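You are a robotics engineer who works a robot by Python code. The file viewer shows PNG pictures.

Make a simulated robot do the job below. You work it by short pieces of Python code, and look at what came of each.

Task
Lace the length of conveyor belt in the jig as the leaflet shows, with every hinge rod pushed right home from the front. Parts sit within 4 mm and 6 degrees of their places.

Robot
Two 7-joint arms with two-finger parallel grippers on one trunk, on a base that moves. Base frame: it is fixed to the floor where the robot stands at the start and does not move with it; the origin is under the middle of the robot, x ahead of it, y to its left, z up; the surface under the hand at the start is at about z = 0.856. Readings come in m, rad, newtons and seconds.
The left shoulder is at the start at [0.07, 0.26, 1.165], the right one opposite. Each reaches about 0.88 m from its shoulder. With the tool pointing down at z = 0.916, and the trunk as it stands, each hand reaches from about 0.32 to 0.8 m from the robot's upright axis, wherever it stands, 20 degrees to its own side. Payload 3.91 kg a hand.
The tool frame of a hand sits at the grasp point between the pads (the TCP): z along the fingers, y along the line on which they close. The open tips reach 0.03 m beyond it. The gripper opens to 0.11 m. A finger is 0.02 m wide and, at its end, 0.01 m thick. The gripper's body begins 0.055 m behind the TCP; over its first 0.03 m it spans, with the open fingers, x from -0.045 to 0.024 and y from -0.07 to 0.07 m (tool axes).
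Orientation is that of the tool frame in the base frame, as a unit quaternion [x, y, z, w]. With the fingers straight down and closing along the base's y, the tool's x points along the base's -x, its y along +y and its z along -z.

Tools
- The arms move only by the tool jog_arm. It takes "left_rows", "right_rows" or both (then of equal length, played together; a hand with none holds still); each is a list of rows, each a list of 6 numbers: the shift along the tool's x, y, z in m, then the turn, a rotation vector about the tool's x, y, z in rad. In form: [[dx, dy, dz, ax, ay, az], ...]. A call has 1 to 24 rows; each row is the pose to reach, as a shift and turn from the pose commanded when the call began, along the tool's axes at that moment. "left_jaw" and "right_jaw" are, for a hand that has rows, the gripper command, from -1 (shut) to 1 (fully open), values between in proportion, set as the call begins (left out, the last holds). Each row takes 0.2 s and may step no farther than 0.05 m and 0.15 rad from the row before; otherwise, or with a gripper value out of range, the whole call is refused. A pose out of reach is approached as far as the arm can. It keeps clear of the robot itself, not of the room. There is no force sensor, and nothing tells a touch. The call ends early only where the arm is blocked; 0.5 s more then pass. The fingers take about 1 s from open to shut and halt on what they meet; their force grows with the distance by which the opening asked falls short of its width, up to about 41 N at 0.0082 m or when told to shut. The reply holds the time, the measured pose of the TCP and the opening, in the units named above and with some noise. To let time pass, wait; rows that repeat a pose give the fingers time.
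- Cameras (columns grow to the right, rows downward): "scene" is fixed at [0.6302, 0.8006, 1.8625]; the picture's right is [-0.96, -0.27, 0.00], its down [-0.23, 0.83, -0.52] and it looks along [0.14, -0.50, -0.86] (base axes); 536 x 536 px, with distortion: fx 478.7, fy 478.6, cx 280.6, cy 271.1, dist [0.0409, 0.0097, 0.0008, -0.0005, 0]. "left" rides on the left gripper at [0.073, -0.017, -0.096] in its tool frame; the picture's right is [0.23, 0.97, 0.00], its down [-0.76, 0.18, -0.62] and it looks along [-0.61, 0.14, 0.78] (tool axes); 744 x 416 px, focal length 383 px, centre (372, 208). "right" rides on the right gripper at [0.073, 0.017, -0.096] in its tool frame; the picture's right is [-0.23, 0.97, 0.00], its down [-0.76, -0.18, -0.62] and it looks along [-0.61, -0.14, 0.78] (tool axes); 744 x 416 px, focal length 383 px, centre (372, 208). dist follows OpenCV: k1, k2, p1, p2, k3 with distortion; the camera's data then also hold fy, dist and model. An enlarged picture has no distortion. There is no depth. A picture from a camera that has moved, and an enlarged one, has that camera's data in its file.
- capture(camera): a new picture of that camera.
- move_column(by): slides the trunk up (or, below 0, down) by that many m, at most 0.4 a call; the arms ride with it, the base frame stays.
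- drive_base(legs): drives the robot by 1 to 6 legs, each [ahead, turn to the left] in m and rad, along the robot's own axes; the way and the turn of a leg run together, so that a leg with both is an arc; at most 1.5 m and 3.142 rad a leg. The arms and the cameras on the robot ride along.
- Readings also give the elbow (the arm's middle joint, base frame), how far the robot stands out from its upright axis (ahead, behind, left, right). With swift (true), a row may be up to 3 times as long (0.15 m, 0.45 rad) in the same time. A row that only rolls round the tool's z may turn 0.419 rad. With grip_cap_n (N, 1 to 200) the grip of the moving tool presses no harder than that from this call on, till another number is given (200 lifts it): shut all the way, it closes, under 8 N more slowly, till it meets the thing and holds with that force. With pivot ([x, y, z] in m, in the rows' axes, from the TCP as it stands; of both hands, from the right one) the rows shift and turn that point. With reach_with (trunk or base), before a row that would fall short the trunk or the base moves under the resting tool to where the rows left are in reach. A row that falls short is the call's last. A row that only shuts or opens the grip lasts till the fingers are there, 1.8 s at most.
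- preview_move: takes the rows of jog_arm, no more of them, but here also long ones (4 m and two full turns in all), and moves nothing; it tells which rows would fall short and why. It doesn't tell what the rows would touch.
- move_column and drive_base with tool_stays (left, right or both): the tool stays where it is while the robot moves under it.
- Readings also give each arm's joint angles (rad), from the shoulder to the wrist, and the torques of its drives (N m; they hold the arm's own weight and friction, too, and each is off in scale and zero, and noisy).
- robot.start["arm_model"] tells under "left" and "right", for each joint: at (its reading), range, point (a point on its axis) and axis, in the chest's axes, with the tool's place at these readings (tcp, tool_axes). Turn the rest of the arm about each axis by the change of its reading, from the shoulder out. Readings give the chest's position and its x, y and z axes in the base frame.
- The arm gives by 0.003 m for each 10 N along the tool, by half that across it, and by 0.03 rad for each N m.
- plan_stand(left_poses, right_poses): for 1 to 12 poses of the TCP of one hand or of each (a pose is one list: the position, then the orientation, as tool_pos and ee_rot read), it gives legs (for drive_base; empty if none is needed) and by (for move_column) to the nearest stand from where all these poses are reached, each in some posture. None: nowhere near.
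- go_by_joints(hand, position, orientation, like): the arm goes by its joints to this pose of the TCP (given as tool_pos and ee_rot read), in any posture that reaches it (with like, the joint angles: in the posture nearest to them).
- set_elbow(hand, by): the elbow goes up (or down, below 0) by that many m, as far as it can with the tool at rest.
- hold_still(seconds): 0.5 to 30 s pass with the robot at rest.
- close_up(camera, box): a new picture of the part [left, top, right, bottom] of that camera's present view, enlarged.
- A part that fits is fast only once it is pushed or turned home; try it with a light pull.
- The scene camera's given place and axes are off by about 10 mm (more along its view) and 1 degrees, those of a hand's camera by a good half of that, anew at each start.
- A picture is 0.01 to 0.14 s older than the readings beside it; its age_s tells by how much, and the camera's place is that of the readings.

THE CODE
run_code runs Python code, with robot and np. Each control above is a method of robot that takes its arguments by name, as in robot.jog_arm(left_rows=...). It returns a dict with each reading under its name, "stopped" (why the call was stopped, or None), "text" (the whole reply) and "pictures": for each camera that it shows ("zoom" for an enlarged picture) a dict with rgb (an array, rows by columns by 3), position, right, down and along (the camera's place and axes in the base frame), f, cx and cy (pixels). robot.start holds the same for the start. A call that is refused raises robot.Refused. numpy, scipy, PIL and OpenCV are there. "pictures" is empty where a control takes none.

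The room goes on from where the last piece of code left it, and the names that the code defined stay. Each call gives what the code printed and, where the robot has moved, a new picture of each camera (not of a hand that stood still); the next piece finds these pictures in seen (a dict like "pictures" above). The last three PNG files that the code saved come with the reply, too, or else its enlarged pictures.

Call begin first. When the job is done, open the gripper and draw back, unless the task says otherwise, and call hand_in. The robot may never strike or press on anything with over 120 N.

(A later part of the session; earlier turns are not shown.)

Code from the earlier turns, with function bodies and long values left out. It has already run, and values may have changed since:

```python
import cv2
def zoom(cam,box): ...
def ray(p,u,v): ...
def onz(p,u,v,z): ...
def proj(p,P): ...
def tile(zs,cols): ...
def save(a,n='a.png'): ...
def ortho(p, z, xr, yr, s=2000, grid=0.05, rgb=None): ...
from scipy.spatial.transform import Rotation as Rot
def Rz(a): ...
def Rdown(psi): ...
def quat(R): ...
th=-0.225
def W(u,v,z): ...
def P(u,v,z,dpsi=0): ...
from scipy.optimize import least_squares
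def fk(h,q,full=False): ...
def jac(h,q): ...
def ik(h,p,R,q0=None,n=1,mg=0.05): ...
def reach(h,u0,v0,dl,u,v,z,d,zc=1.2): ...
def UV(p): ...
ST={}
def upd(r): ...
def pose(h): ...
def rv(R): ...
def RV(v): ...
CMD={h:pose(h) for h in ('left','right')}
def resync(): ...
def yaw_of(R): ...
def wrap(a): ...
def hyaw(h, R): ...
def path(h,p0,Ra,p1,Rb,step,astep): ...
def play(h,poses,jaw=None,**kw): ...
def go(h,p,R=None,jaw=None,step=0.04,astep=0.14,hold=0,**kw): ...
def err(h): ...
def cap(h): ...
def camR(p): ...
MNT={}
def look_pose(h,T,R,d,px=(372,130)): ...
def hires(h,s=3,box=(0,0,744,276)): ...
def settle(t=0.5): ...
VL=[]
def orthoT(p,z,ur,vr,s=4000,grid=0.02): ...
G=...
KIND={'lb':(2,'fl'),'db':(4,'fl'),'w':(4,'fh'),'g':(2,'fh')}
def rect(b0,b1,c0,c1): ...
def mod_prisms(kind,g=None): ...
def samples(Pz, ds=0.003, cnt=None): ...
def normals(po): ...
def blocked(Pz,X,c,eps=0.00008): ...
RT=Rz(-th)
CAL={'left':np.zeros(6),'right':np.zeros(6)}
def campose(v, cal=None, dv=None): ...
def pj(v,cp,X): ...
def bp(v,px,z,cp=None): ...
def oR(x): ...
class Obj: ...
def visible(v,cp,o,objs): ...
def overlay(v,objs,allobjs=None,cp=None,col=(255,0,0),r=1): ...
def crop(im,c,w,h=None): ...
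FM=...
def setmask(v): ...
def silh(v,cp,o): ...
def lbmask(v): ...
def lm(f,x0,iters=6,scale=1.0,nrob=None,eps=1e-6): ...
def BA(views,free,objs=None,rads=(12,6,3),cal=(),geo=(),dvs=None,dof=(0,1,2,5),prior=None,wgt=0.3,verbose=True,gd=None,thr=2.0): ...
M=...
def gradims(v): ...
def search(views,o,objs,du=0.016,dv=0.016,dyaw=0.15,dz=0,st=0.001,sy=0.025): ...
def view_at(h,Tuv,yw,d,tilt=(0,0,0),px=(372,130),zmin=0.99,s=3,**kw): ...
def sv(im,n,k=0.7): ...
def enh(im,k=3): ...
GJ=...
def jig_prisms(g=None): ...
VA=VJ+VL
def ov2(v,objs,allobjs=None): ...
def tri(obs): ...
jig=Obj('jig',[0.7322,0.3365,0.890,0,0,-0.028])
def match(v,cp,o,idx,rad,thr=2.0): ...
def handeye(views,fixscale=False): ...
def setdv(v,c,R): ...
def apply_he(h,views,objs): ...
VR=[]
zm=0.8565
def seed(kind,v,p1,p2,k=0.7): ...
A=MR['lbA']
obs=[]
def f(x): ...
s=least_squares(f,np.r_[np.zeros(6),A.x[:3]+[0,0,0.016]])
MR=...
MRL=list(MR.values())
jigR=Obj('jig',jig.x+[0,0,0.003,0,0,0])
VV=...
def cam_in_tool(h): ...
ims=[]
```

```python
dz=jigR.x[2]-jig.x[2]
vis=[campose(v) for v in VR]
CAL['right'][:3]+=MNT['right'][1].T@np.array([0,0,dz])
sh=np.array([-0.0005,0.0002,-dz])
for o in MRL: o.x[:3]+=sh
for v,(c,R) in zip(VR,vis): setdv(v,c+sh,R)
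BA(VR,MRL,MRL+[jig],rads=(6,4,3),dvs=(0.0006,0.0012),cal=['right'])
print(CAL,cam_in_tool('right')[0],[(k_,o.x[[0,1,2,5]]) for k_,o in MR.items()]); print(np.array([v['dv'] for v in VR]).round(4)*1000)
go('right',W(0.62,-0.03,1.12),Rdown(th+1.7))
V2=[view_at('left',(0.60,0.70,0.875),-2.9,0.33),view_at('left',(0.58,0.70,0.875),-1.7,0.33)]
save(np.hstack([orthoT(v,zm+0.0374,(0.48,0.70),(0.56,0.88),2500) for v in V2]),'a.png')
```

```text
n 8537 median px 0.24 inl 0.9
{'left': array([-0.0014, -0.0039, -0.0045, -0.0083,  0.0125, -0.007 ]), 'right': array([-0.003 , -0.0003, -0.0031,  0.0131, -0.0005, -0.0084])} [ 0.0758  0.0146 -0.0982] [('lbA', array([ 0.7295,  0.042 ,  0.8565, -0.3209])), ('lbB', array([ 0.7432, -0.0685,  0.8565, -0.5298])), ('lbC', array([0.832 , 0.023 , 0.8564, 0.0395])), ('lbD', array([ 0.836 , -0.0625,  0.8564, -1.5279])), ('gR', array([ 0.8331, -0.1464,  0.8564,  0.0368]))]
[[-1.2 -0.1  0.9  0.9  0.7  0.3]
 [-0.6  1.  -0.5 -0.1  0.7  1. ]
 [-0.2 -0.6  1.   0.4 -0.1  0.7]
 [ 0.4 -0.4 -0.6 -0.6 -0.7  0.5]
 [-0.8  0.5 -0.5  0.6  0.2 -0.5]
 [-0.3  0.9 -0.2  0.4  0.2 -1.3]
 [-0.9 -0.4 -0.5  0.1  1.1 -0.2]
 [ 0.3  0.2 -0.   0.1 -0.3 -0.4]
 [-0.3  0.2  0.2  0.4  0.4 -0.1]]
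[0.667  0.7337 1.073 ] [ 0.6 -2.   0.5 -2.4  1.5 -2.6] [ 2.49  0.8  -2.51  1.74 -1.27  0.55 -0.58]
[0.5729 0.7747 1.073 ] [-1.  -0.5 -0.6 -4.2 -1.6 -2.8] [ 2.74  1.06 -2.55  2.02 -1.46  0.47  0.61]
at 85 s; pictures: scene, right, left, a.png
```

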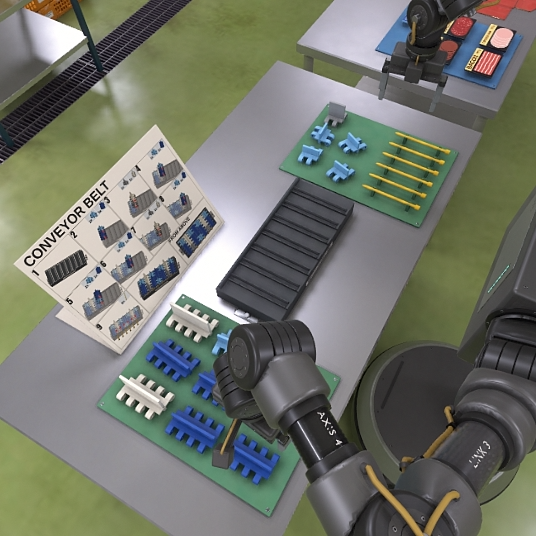

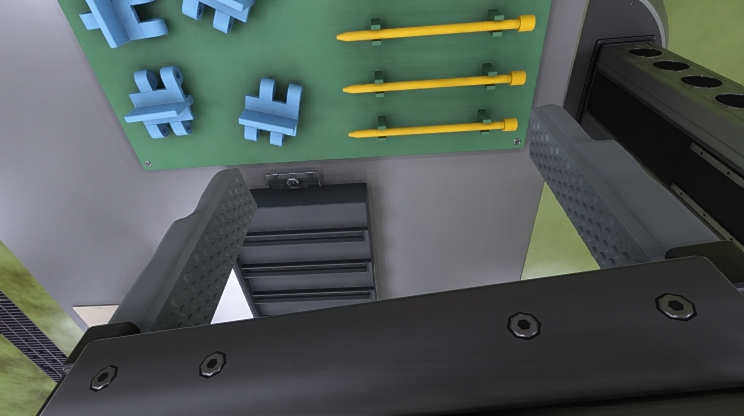

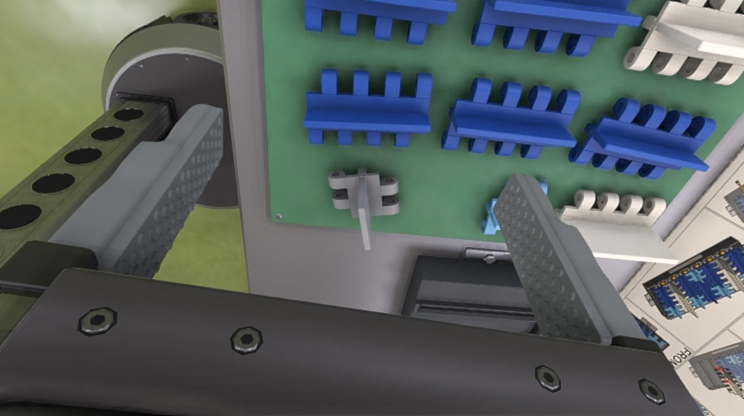

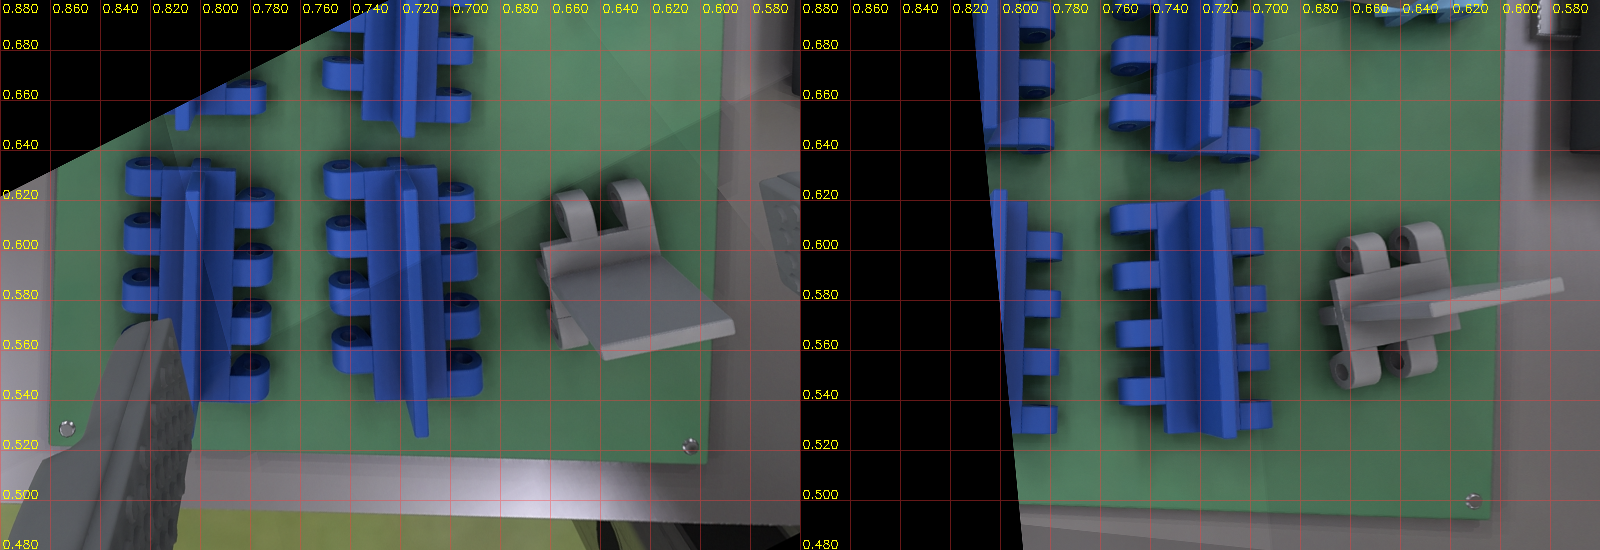

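```python
M['d4']=Obj('db',[0.575,0.7145,zm,0,0,0.05]);M['d5']=Obj('db',[0.575,0.804,zm,0,0,-0.02]);M['gL']=Obj('g',[0.575,0.632,zm,0,0,-1.37])
for k_ in ('d4','d5','gL'):
    search(V2,M[k_],list(M.values()),du=0.008,dv=0.008); BA(V2,[M[k_]],list(M.values()),rads=(8,4),dof=(0,1,5)); print(k_,M[k_].x)
# re-centre the jig between wall and lips
sh=-0.00158
jig.x[:3]=jig.w(np.array([sh,0,0]))
for a in ('wi','wt','wo','bb'): GJ[a]-=sh
for a in ('lt','lo','bf'): GJ[a]+=sh
GJ['li']=GJ['wi']; jig.build(); print(jig.x,{k:round(float(v)*1000,2) for k,v in GJ.items()})
ALL=dict(M);ALL.update(MR); PLACED={}
lib5=r'''
def setmask(v):
    m=np.zeros(v['rgb'].shape[:2],np.uint8); cp=cam_in_tool(v['hand']); w=v['grip']/2
    def box(xs,ys,zs):
        X=np.array([[x,y,z] for x in xs for y in ys for z in zs]); cv2.fillConvexPoly(m,cv2.convexHull(np.int32(pj(v,cp,X))),1)
    for s in (-1,1):
        box((-0.011,0.011),(s*(w-0.001),s*(w+0.012)),(0.031,0.0))
        box((-0.012,0.012),(s*(w-0.001),s*(w+0.019)),(0.009,-0.055))
        box((-0.017,0.017),(s*(w-0.002),s*(w+0.028)),(-0.040,-0.06))
    box((-0.045,0.022),(-0.075,0.075),(-0.053,-0.06))
    v['mask']=m
def snap(h,s=2):
    settle(); v=hires(h,s); setmask(v); return v
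def tool_from_cam(v):
    c,R=campose(v); t,Rm=cam_in_tool(v['hand']); Rt=R@Rm.T; return c-Rt@t,Rt
def near(v,objs,r=0.3):
    c=campose(v)[0]; return [o for o in objs if o.kind=='jig' or np.linalg.norm(o.x[:2]-c[:2])<r]
def toB(p,R): return RT.T@p,RT.T@R
def jaw(w): return float(np.clip(2*w/0.11-1,-1,1))
GZ=0.0497
def grasp_pose(h,o,yaw=None,dz=0,da=0):
    ref=-np.pi if h=='left' else np.pi
    if yaw is not None: ref=yaw
    yw=ref+(o.x[5]-ref+np.pi/2)%np.pi-np.pi/2
    return o.w(np.array([da,0,0]))+[0,0,GZ+dz],Rdown(yw)
def correct(h,v,pd,Rd,dz=0,gain=1.0,**kw):
    pt,Rt=tool_from_cam(v); pc,Rc=CMD[h]
    return go(h,pc+RT.T@(gain*(pd-pt)+[0,0,dz]),RT.T@RV(gain*rv(Rd@Rt.T))@RT@Rc,**kw)
def hover_pick(h,name,yaw=None,zt=1.02):
    o=ALL[name]; p,R=grasp_pose(h,o,yaw)
    pc=CMD[h][0].copy()
    if pc[2]<zt-0.002: pc[2]=zt; go(h,pc)
    go(h,*toB(np.r_[p[:2],zt],R),jaw=jaw(0.028))
    up=0.03 if KIND[o.kind][1]=='fl' else 0.055
    go(h,*toB(p+[0,0,up],R),step=0.02,hold=1)
    v=snap(h); objs=near(v,list(ALL.values())+[jig]+list(PLACED.values()))
    BA([v],[o],objs,rads=(14,8,5,3),dvs=(0.0015,0.002),prior=[.0005,.0005,.0003,.2,.2,.01])
    p,R=grasp_pose(h,o,yaw); pt,Rt=tool_from_cam(v)
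    print('hover err',((pt-p-[0,0,up])*1000).round(1),(rv(Rt@R.T)*1000).round(1),'q',np.round(ST[h+'_joint angles'],2))
    return v,objs,p,R
'''
exec(lib5)
v,objs,p,R=hover_pick('left','lbL')
im=overlay(v,objs); im[v['mask']>0]=im[v['mask']>0]*0.7+np.array([0,60,60])
save(im,'a.png')
```

```text
n 1009 median px 0.98 inl 0.51
d4 [0.5766 0.7127 0.8565 0.     0.     0.0615]
n 670 median px 0.84 inl 0.58
d5 [ 0.5754  0.8043  0.8565  0.      0.     -0.0191]
n 576 median px 0.87 inl 0.58
gL [ 0.5828  0.6254  0.8565  0.      0.     -1.3648]
[ 0.7343  0.3332  0.8895  0.      0.     -0.0224] {'go': 8.94, 'gt': 7.12, 'gi': 4.57, 'rh': 7.52, 'rc': 3.05, 'ra': 76.23, 'pitch': 50.8, 'wi': 76.69, 'wt': 79.48, 'wo': 82.78, 'wh': 13.52, 'wc': 10.78, 'wl': 189.82, 'li': 76.69, 'lt': 79.47, 'lo': 82.89, 'lh': 7.58, 'lc': 3.05, 'lw': 8.87, 'bf': 82.7, 'bb': 89.63, 'bl': 194.41, 'bh': 35.56}
n 1175 median px 0.35 inl 0.87
hover err [-2.2 -2.  -0.6] [-2.5  3.7 -2.1] q [ 1.99  0.62 -2.22  1.63 -1.16  0.32 -0.51]
at 90 s; pictures: scene, left, a.png
```

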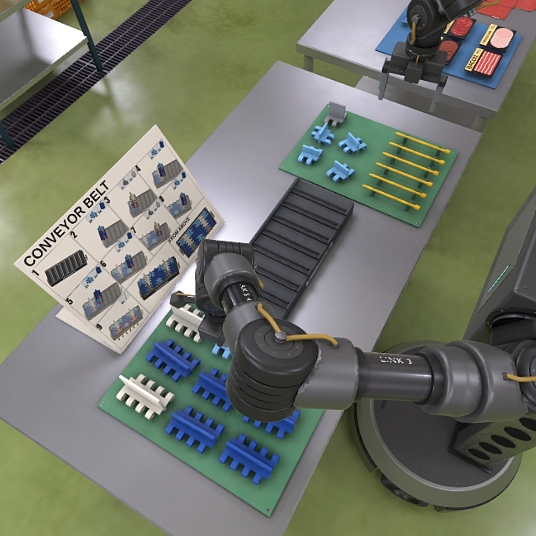

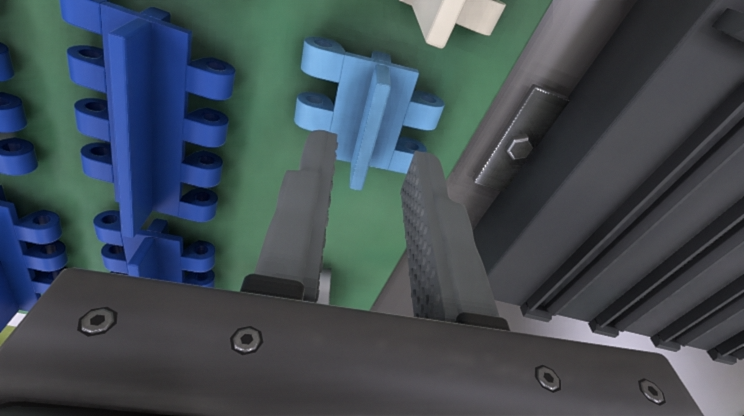

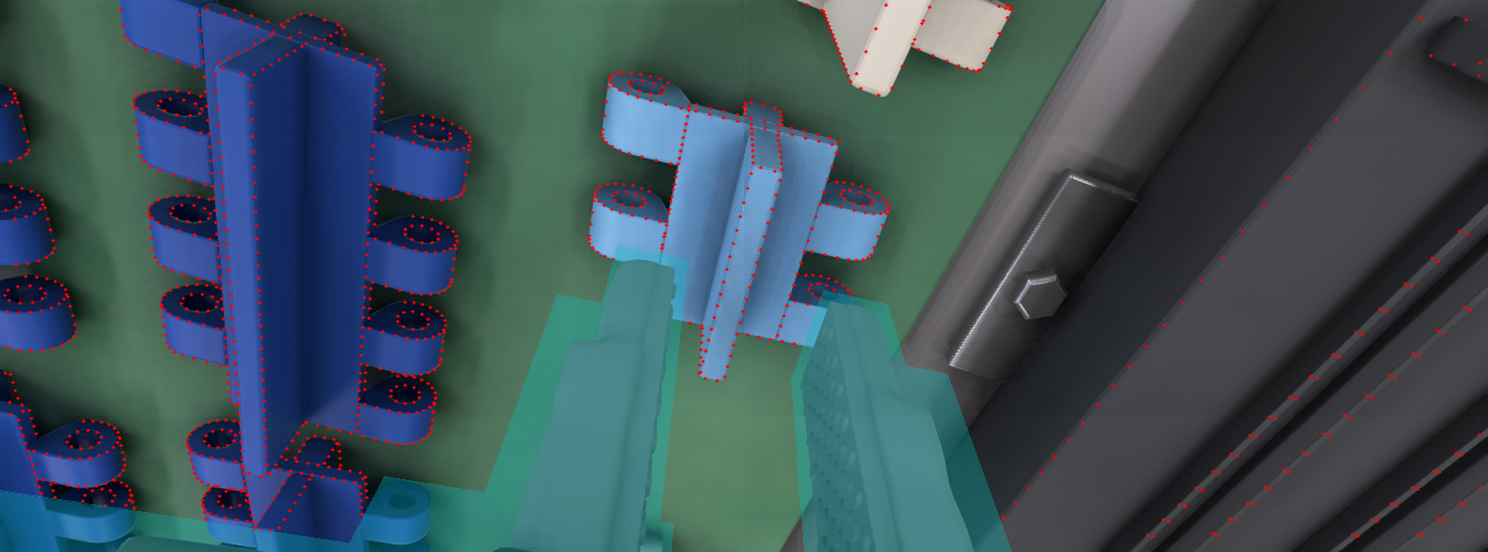

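```python
lib6=r'''
HELD={}
def set_pose(o,p,R):
    yw=np.arctan2(R[1,0],R[0,0])
    for _ in range(3):
        r_=rv(Rz(-yw)@R); yw+=r_[2]
    r_=rv(Rz(-yw)@R); o.x=np.r_[p,r_[:2],yw]
def predict_held(h,v):
    o,pl,Rl=HELD[h]; pt,Rt=tool_from_cam(v); set_pose(o,pt+Rt@pl,Rt@Rl); return o
def fit_held(h,v,others=(),rads=(10,6,4,3),prior=[.002,.002,.002,.02,.03,.02]):
    o=predict_held(h,v); old=HELD[h]
    e,_=BA([v],[o],[o],rads=rads,dof=range(6),prior=prior,verbose=False)
    pt,Rt=tool_from_cam(v); HELD[h]=(o,Rt.T@(o.x[:3]-pt),Rt.T@oR(o.x))
    print('in hand',(HELD[h][1]*1000).round(1),'moved',((HELD[h][1]-old[1])*1000).round(1),(rv(HELD[h][2]@old[2].T)*1000).round(0),'res',round(e,2))
    return o
def grab(h,name,v,p,R,zt=1.0):
    o=ALL[name]
    correct(h,v,p,R,step=0.012,hold=1)
    go(h,CMD[h][0],jaw=-1,hold=4); print('grip',ST[h+'_grip_width'])
    HELD[h]=(o,R.T@(o.x[:3]-p),R.T@oR(o.x)); del ALL[name]; o.name=name
    go(h,CMD[h][0]+[0,0,0.02],step=0.01)
    pc=CMD[h][0].copy();pc[2]=zt; go(h,pc,step=0.03)
    v=snap(h); fit_held(h,v); print('grip',ST[h+'_grip_width']); return v
'''
exec(lib6)
v=grab('left','lbL',v,p,R)
save(overlay(v,[HELD['left'][0]]),'a.png')
```

```text
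grip 0.0048
in hand [-0.6 -0.4 49. ] moved [-0.6 -0.4 -0.7] [-2. -1.  0.] res 0.3
grip 0.0048
at 95 s; pictures: scene, left, a.png
```

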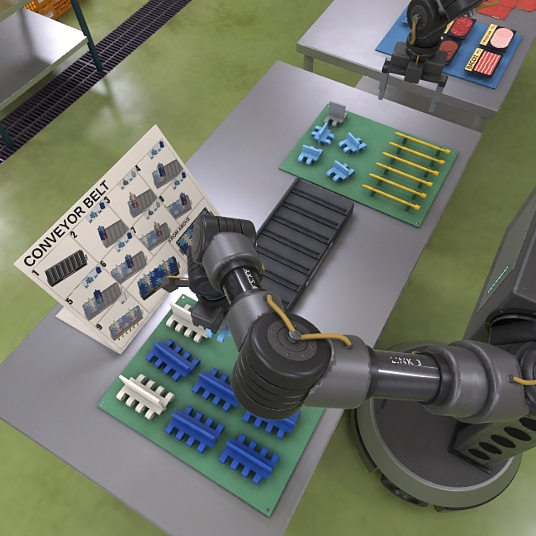

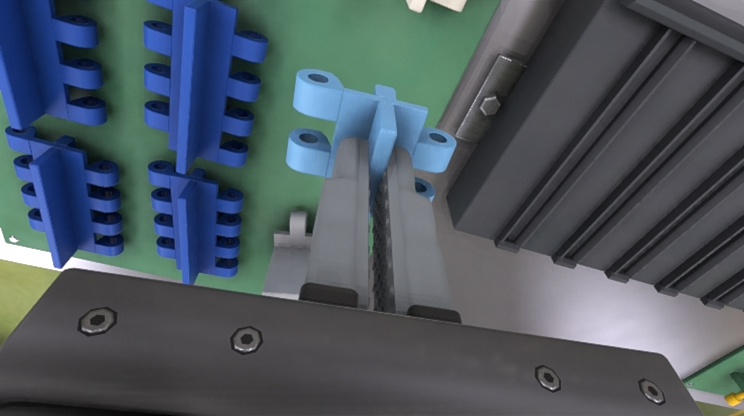

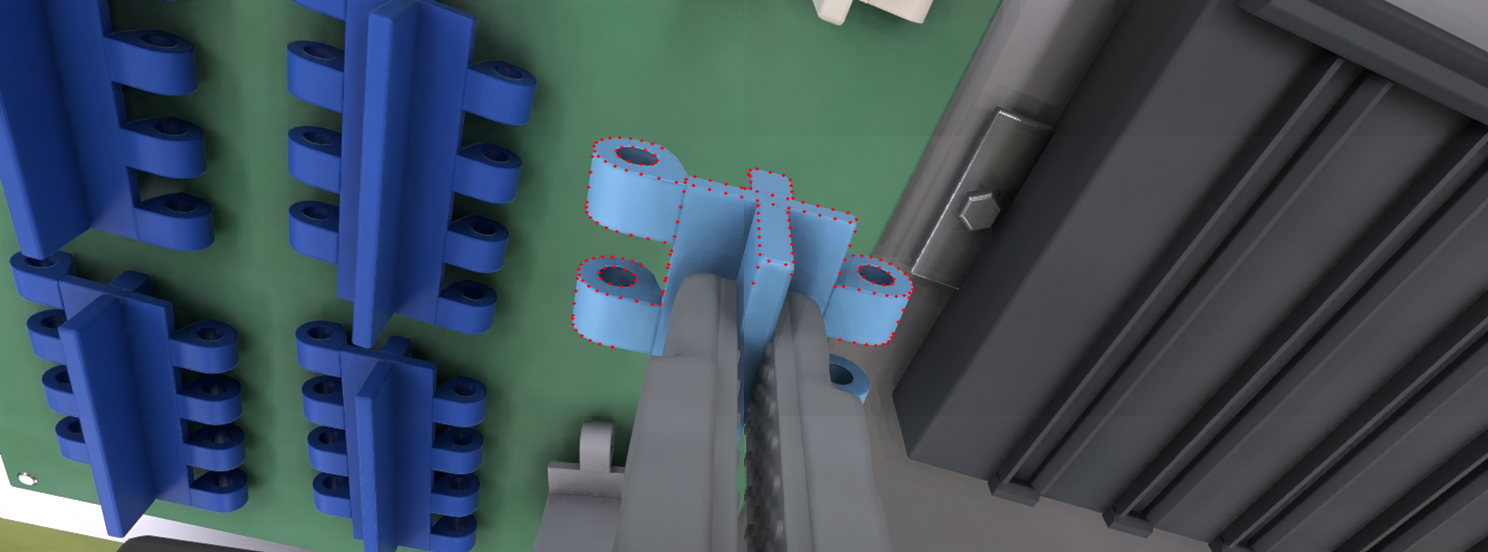

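```python
lib7=r'''
def slot(row,a): return np.array([a,(4-row)*0.0508,0.0])
def scene_objs(v): return near(v,[jig]+list(PLACED.values())+list(ALL.values()))
def observe(h,rads=(12,7,4,3)):
    v=snap(h); objs=scene_objs(v)
    if h in HELD:
        v['dv']=DV.get(h,np.zeros(6))*0.5
        o=predict_held(h,v); o.nofit=True
        m0=v['mask'].copy(); v['mask']=m0|cv2.dilate(silh(v,campose(v),o),np.ones((15,15),np.uint8))
        e,_=BA([v],[],objs,rads=rads,dvs=(0.0015,0.002),verbose=False); v['mask']=m0; o.nofit=False
        o=predict_held(h,v); old=HELD[h]
        e2,_=BA([v],[o],objs+[o],rads=(8,4,3),dof=range(6),prior=[.001,.0005,.001,.005,.02,.005],verbose=False)
        pt,Rt=tool_from_cam(v); HELD[h]=(o,Rt.T@(o.x[:3]-pt),Rt.T@oR(o.x)); v['res']=(round(e,2),round(e2,2))
        v['slip']=np.r_[HELD[h][1]-old[1],rv(HELD[h][2]@old[2].T)]*1000; v['objs']=objs+[o]
    else:
        e,_=BA([v],[],objs,rads=rads,dvs=(0.0015,0.002),verbose=False); v['res']=(round(e,2),); v['objs']=objs
    DV[h]=v['dv']; return v
if 'DV' not in globals(): DV={}
def jerr(o,tgt):
    Rr=oR(jig.x).T@oR(o.x)
    if Rr[0,0]<0: Rr=Rr@Rz(np.pi)
    return np.r_[jig.l(o.x[:3])-tgt,rv(Rr)]
def tool_for(h,tgt,up):
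    o,pl,Rl=HELD[h]; Ro=oR(jig.x); Rt=Ro@Rl.T
    if Rt[0,0]<0: Rt=Ro@Rz(np.pi)@Rl.T      # tool x toward the back (camera behind)
    return jig.w(tgt+[0,0,up])-Rt@pl,Rt
def report(h,v,tgt):
    e=jerr(HELD[h][0],tgt)
    print(' mod err mm',(e[:3]*1000).round(2),'mrad',(e[3:]*1000).round(1),'res',v['res'],'slip',v['slip'].round(1),'dv',(v['dv']*1000).round(1)); return e
def hover_place(h,tgt,zt=1.02,up=0.021):
    p,R=tool_for(h,tgt,up); pc=CMD[h][0].copy()
    if pc[2]<zt-0.002: pc[2]=zt; go(h,pc)
    go(h,*toB(np.r_[p[:2],zt],R),step=0.035)
    go(h,*toB(p+[0,0,0.006],R),step=0.015); go(h,*toB(p,R),hold=1)
    v=observe(h); report(h,v,tgt); return v
def step_to(h,v,tgt,up,gain=1.0,step=0.004):
    p,R=tool_for(h,tgt,up); pt,Rt=tool_from_cam(v); pc,Rc=CMD[h]
    d=p-pt; d[:2]*=gain
    go(h,pc+RT.T@d,RT.T@RV(gain*rv(R@Rt.T))@RT@Rc,step=step,hold=1)
    v=observe(h); return v,report(h,v,tgt)
'''
exec(lib7)
tgt=slot(1,0.0508+0.0002)
v=hover_place('left',tgt)
for i in range(3): v,e=step_to('left',v,tgt,0.021)
save(overlay(v,v['objs']),'a.png')
```

```text
mod err mm [-1.4  -0.85 21.43] mrad [-4.5  1.4  1.6] res (np.float64(0.27), np.float64(0.23)) slip [ 0.1 -0.  -0.1  0.2  0.5 -0.2] dv [-1.3  0.4  0.4  0.9  0.4 -0.7]
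 mod err mm [ 0.16  0.32 21.17] mrad [ 7.7 -2.5  1.9] res (np.float64(0.29), np.float64(0.24)) slip [ 0.  -0.  -0.   0.2  0.2 -0. ] dv [-0.1  0.3  0.   1.   0.4  0.6]
 mod err mm [-0.34 -0.7  20.68] mrad [-4.6  1.5  1.6] res (np.float64(0.26), np.float64(0.22)) slip [ 0.  -0.  -0.  -0.   0.   0.1] dv [-0.6 -1.5  0.2  0.7  0.2 -0.6]
 mod err mm [ 0.22  0.64 20.42] mrad [-4.2  0.7 -6.8] res (np.float64(0.28), np.float64(0.21)) slip [ 0.   0.  -0.   0.   0.7 -0.1] dv [-0.  -0.7  0.9 -0.2  0.1 -1.3]
at 104 s; pictures: scene, left, a.png
```

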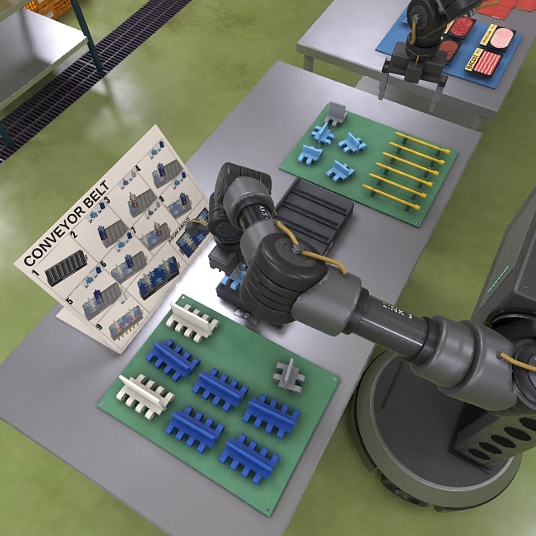

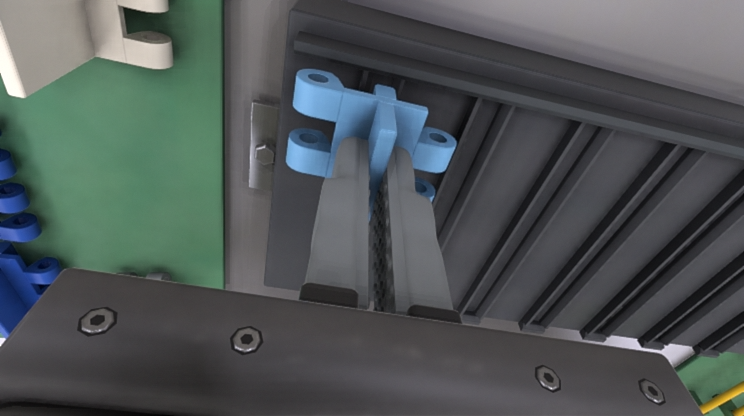

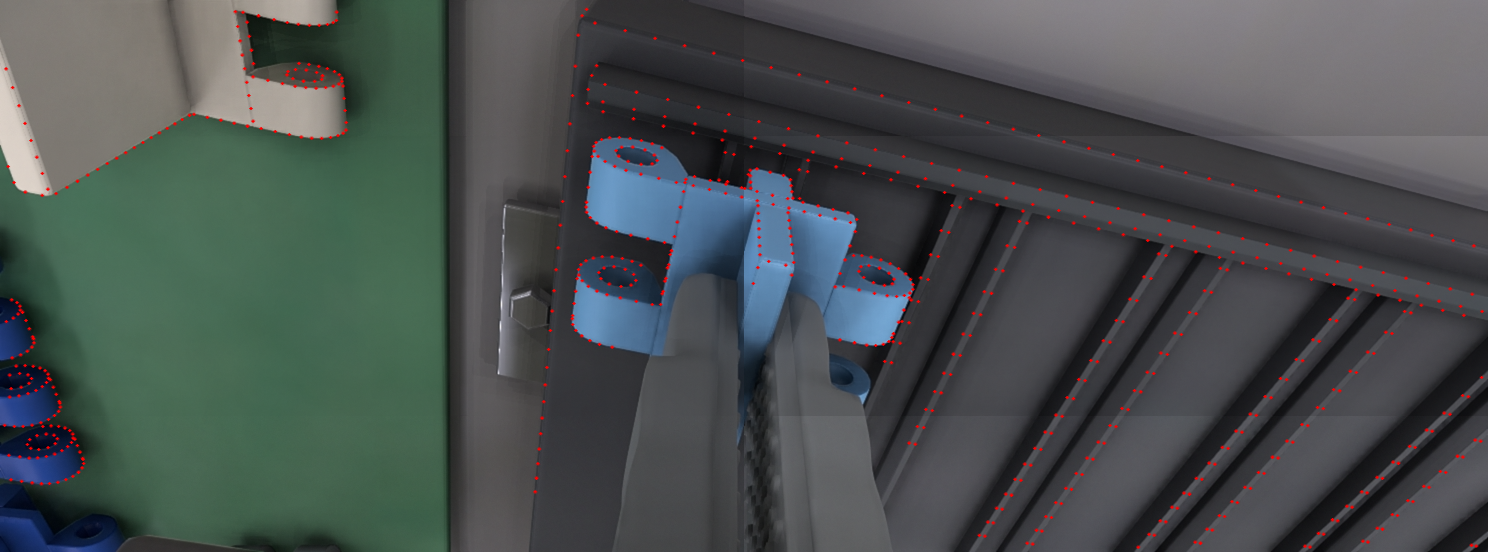

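```python
def step_to(h,v,tgt,up,gain=0.5,step=0.004,rg=0.3):
    p,R=tool_for(h,tgt,up); pt,Rt=tool_from_cam(v); pc,Rc=CMD[h]
    o=HELD[h][0]; e=jerr(o,tgt+[0,0,up])
    d=-oR(jig.x)@(e[:3]*[gain,gain,1]); dR=RV(rg*rv(R@Rt.T))
    d=d+(pt-o.x[:3])@dR.T-(pt-o.x[:3])     # turn about the module
    go(h,pc+RT.T@d,RT.T@dR@RT@Rc,step=step,hold=1)
    v=observe(h); return v,report(h,v,tgt)
for up in (0.011,0.004,0.0): v,e=step_to('left',v,tgt,up)
save(overlay(v,v['objs']),'a.png')
```

```text
mod err mm [ 0.41 -0.87 11.69] mrad [-4.4  2.2 -6.7] res (np.float64(0.32), np.float64(0.25)) slip [ 0.  -0.  -0.  -0.1 -0.6 -0.2] dv [ 0.8  0.8  0.1  0.7 -0.7 -1.7]
 mod err mm [0.59 0.14 3.79] mrad [ 0.2 -4.1  1.7] res (np.float64(0.28), np.float64(0.25)) slip [-0.  -0.   0.  -0.2 -1.7  0.2] dv [-0.6  0.2  0.9  0.2  0.2  0.3]
 mod err mm [-0.3  -0.36  1.5 ] mrad [-1.5 -2.3  1.8] res (np.float64(0.27), np.float64(0.3)) slip [-0.   0.   0.  -0.4 -1.4  0.2] dv [-1.5  0.1 -0.3  0.9  0.3  0.2]
at 108 s; pictures: scene, left, a.png
```

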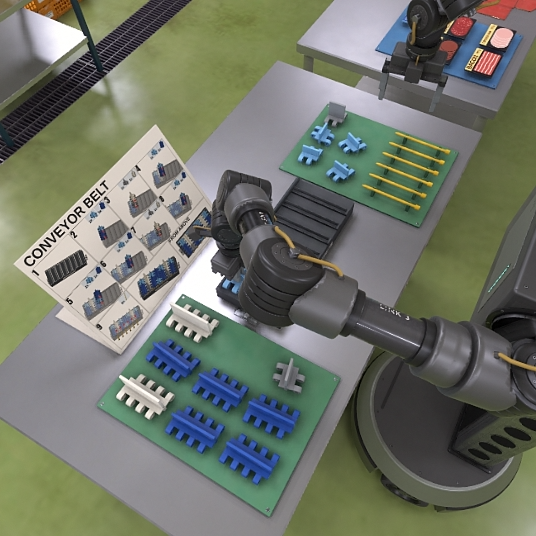

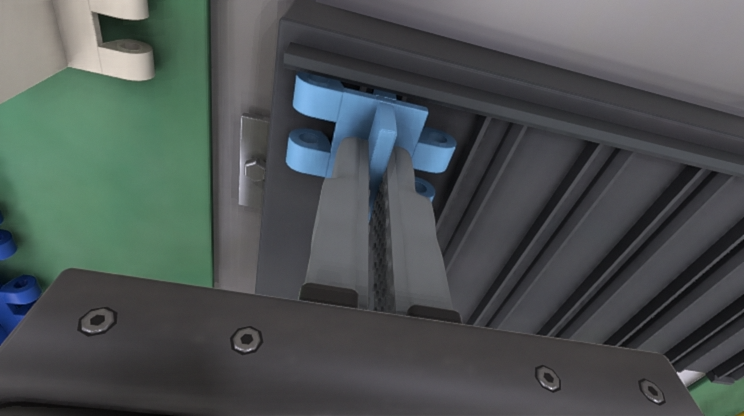

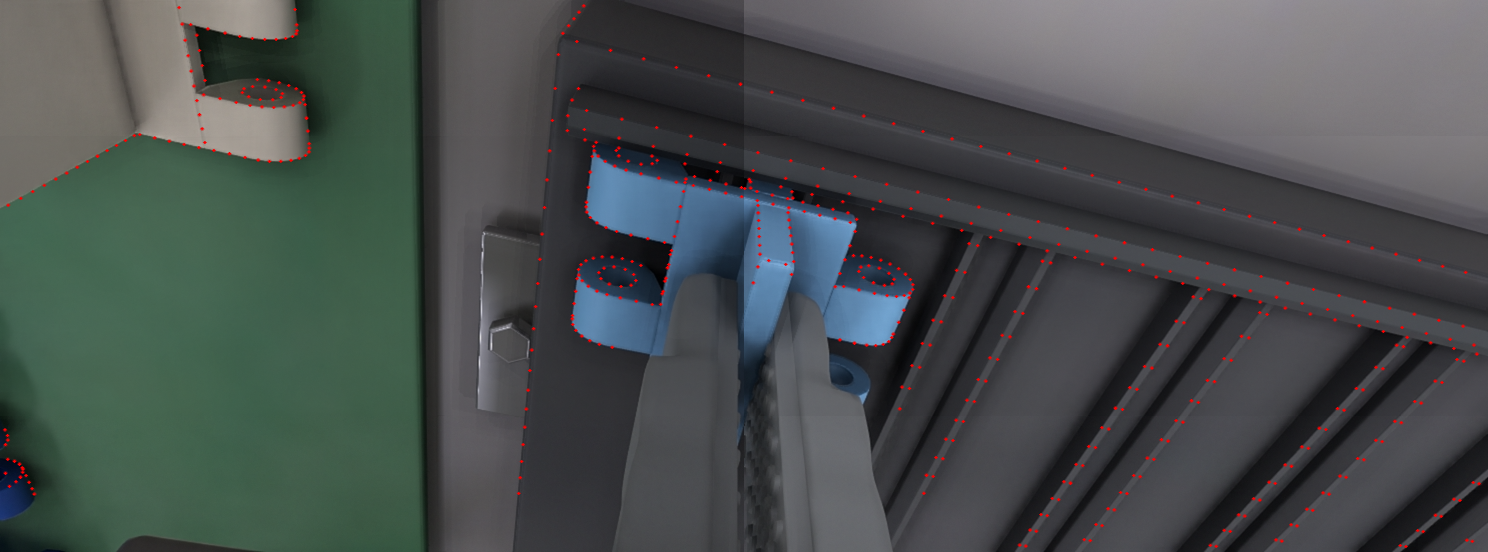

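```python
v,e=step_to('left',v,tgt,0.0)
def release(h,tgt,w=0.018):
    o=HELD[h][0]
    go(h,CMD[h][0],jaw=jaw(w),hold=3); del HELD[h]; PLACED[o.name]=o; o.tgt=tgt
    e=jerr(o,tgt); flip=abs(wrap(o.x[5]-jig.x[5]))>1.5
    up=0.03 if KIND[o.kind][1]=='fl' else 0.055
    go(h,CMD[h][0]+[0,0,up],step=0.012,hold=1)
    v=snap(h); objs=scene_objs(v); v['dv']=DV[h]*0.5
    BA([v],[o],objs,rads=(12,7,4,3),dvs=(0.0015,0.002),dof=range(6),prior=[.002,.002,.002,.03,.03,.03],verbose=False); v['objs']=objs
    e=jerr(o,tgt); print('rests',o.name,(jig.l(o.x[:3])*1000).round(2),'err',(e*1000).round(2)); return v
v=release('left',tgt)
save(overlay(v,v['objs']),'a.png')
```

```text
mod err mm [-0.36 -0.37  1.44] mrad [-1.7 -0.6  1.6] res (np.float64(0.26), np.float64(0.3)) slip [-0.   0.   0.  -0.4 -1.2  0.1] dv [-1.4  0.1 -0.3  0.8  0.3  0.3]
rests lbL [ 50.65 152.04   1.48] err [-0.35 -0.36  1.48 -0.24 -0.82  1.55]
at 111 s; pictures: scene, left, a.png
```

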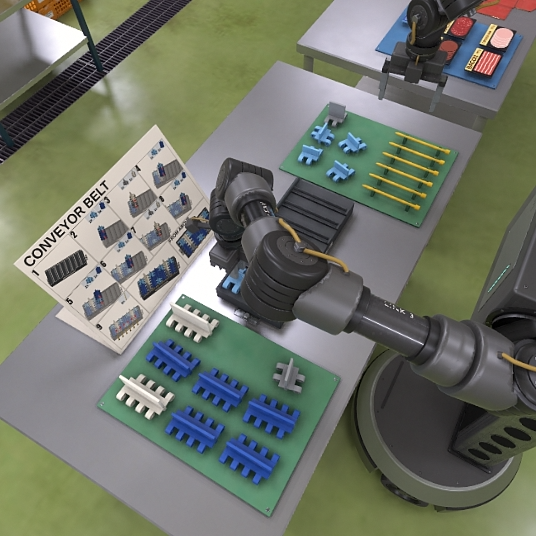

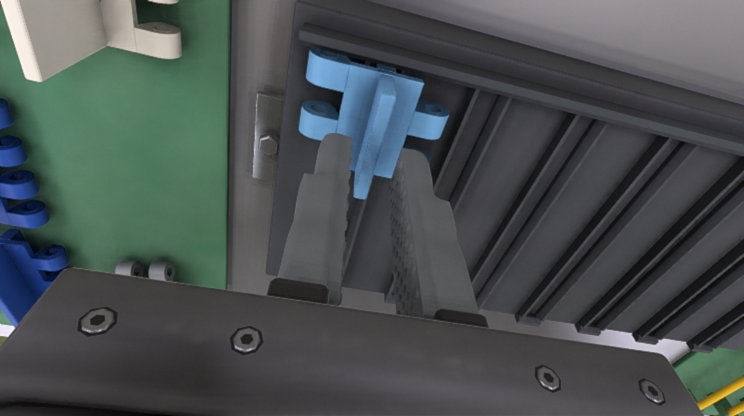

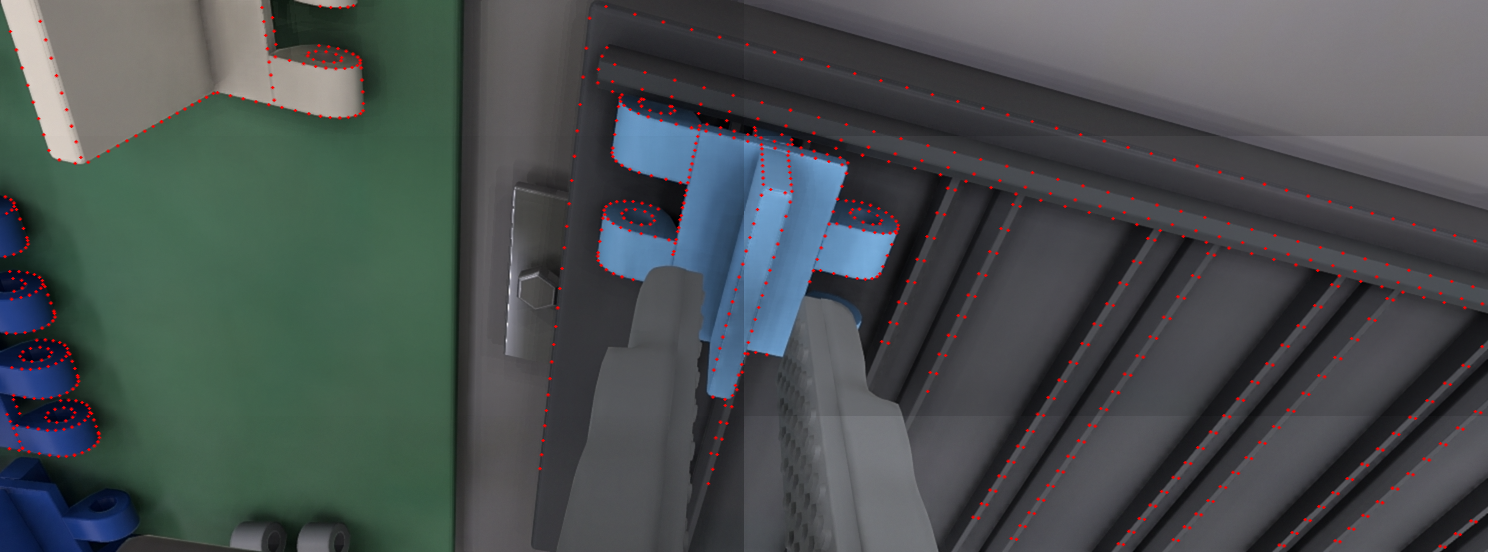

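```python
lib8=r'''
ZS=0.0015
def slot(row,a): return np.array([a,(4-row)*0.0508,ZS])
def half(o): return KIND[o.kind][0]*G['slot']
def window(kind,row,back):
    L=KIND[kind][0]*G['slot']; a0=(0.0762-L)*(1 if back else -1)
    lo,hi=(-0.002,0.0008) if back else (-0.0010,0.002)
    for o in PLACED.values():
        q=jig.l(o.x[:3]); r_=int(round(4-q[1]/0.0508)); an=(0.0762-half(o))*np.sign(q[0]); d=q[0]-an
        if abs(r_-row)==1 and abs(an-a0)<L+half(o)-0.005: lo=max(lo,d-0.00087); hi=min(hi,d+0.00087)
        if r_==row and not back: hi=min(hi,d+0.0006)
    return a0,lo,hi
def plan_target(kind,row,back):
    a0,lo,hi=window(kind,row,back); pref=0.0001 if back else -0.0003
    m=min(0.0006,(hi-lo)/2); d=np.clip(pref,lo+m,hi-m)
    print('window',round(lo*1000,2),round(hi*1000,2),'aim',round(d*1000,2)); return slot(row,a0+d),lo-d,hi-d
def pick(h,name,yaw=None,zt=1.02):
    v,objs,p,R=hover_pick(h,name,yaw,zt); return grab(h,name,v,p,R,zt)
def place(h,row,back,zt=1.02):
    o=HELD[h][0]; tgt,lo,hi=plan_target(o.kind,row,back); o.tgt=tgt
    off=np.array([0 if back else -0.005,0,0])
    v=hover_place(h,tgt+off,zt,up=0.023)
    if not back: v,e=step_to(h,v,tgt+[-0.0008,0,0],0.021,gain=0.9,rg=0.5)
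    else: v,e=step_to(h,v,tgt,0.0195,gain=0.8,rg=0.5)
    return insert(h,v,tgt,lo,hi)
def insert(h,v,tgt,lo,hi,tries=3):
    o=HELD[h][0]
    for t in range(tries):
        for i in range(6):
            e=jerr(o,tgt)
            if max(lo+0.0003,-0.0004)<e[0]<min(hi-0.0003,0.0004) and abs(e[1])<0.001 and e[2]<0.0205 and abs(e[5])<0.012: break
            v,e=step_to(h,v,tgt,0.0185,gain=0.6)
        v,e=step_to(h,v,tgt,0.0125,gain=0.3,rg=0.0)
        if e[2]<0.0142 and abs(e[4])<0.025: break
        print('caught; lifting'); v,e=step_to(h,v,tgt,0.0195,gain=0.0,rg=0)
    else: raise RuntimeError('could not enter')
    v,e=step_to(h,v,tgt,0.005,rg=0.2)
    assert e[2]<0.0072,'blocked at mid height'
    v,e=step_to(h,v,tgt,-0.0003,rg=0.2)
    if e[2]>0.0007: v,e=step_to(h,v,tgt,-0.0003,rg=0.2)
    assert e[2]<0.0012,'not seated'
    return v
'''
exec(lib8)
v=pick('left','d2')
v=place('left',1,False)
save(overlay(v,v['objs']),'a.png')
```

```text
n 775 median px 0.55 inl 0.73
hover err [ 0.5 -1.1 -0.3] [ 0.3  0.3 16.4] q [ 2.06  0.84 -2.28  1.69 -1.21  0.28 -0.8 ]
grip 0.0
in hand [-0.3 -0.1 50.2] moved [-0.3 -0.1  0.5] [10.  1.  8.] res 0.63
grip 0.0
window -1.0 0.45 aim -0.3
 mod err mm [-1.71 -0.86 23.48] mrad [0.8 8.9 2.5] res (np.float64(0.24), np.float64(1.63)) slip [-0.1 -0.4  0.6  0.2 -5.4 -0.9] dv [ 1.2  0.5  1.3  0.6  0.6 -0.8]
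 mod err mm [ 0.04 -0.84 20.92] mrad [-5.6  2.2  1.7] res (np.float64(0.25), np.float64(0.32)) slip [-0.   0.2 -0.2  0.9  2.   1.3] dv [ 0.2 -0.1  1.4  0.3  1.  -1.6]
 mod err mm [-0.04  0.07 18.15] mrad [-5.4  2.2  0.5] res (np.float64(0.24), np.float64(0.24)) slip [ 0.3  0.3 -0.4 -0.1  0.3  0.7] dv [-0.4  1.   0.2 -0.4  1.  -0.6]
 mod err mm [-0.08  0.01 11.63] mrad [-7.4  7.7  1.4] res (np.float64(0.27), np.float64(0.5)) slip [ 0.2 -0.4  0.3 -1.5 -4.7 -1.2] dv [-0.  -0.1 -0.6  0.3  0.4  0. ]
 mod err mm [ 0.87 -0.48  5.48] mrad [-3.3  6.2  0.6] res (np.float64(0.26), np.float64(0.4)) slip [ 0.4  0.4 -0.7 -0.2 -6.4  1.2] dv [-1.1  0.3 -1.3  1.7  1.   0.2]
 mod err mm [0.73 0.6  0.41] mrad [-2.8 10.4  2.3] res (np.float64(0.26), np.float64(0.77)) slip [ 0.  -0.1  0.1 -0.2 -6.4 -0.1] dv [-0.1 -0.6 -0.2  0.7  0.6 -0.6]
at 133 s; pictures: scene, left, a.png
```

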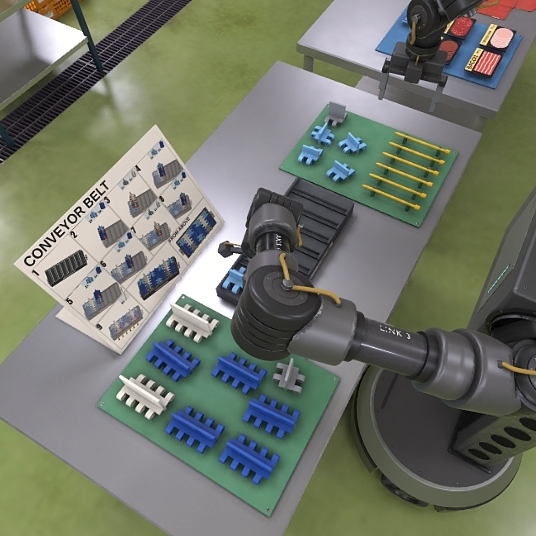

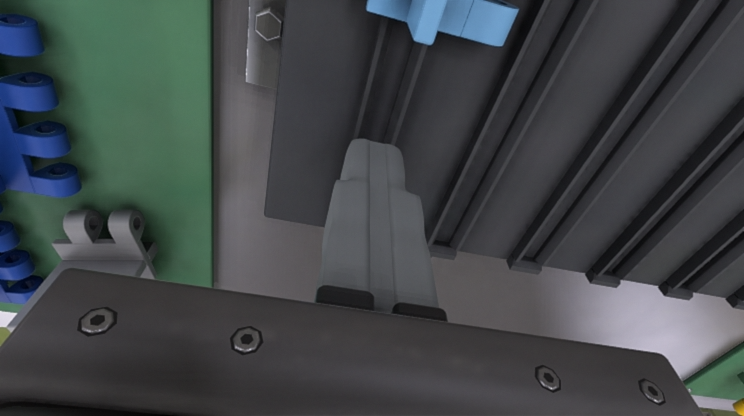

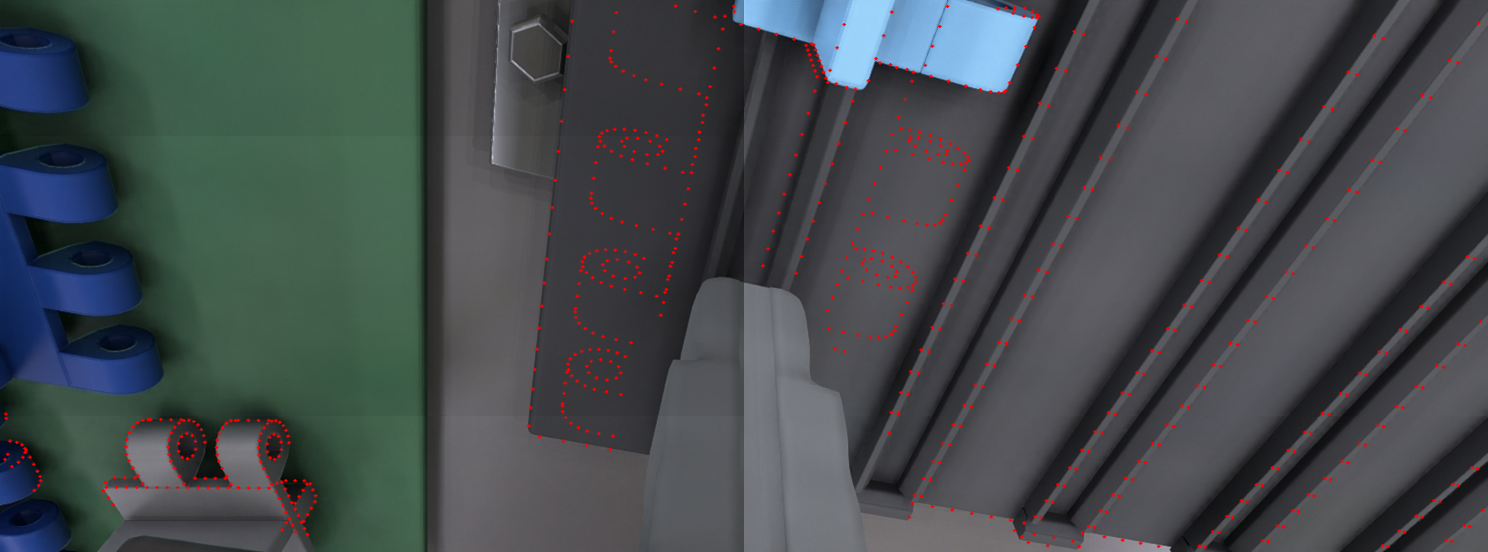

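```python
h='left'
o=HELD.pop(h)[0]; ALL['d2']=o
go(h,CMD[h][0]*[1,1,0]+[0,0,1.03],jaw=1,step=0.02)
v=view_at('left',(0.70,0.68,0.875),-3.14,0.28)
o.x=np.array([0.6979,0.716,zm,0,0,-0.022])
sv(overlay(v,list(ALL.values())+[jig]+list(PLACED.values())),'a.png')
save(orthoT(v,zm+0.0157,(0.58,0.80),(0.56,0.86),3000),'b.png')
```

```text
[0.751  0.6917 1.0284] [-0.4  0.1 -0.  -3.7 -2.4  1. ] [ 2.16  0.66 -2.27  1.43 -1.32  0.5  -0.88]
at 137 s; pictures: scene, left, a.png, b.png
```

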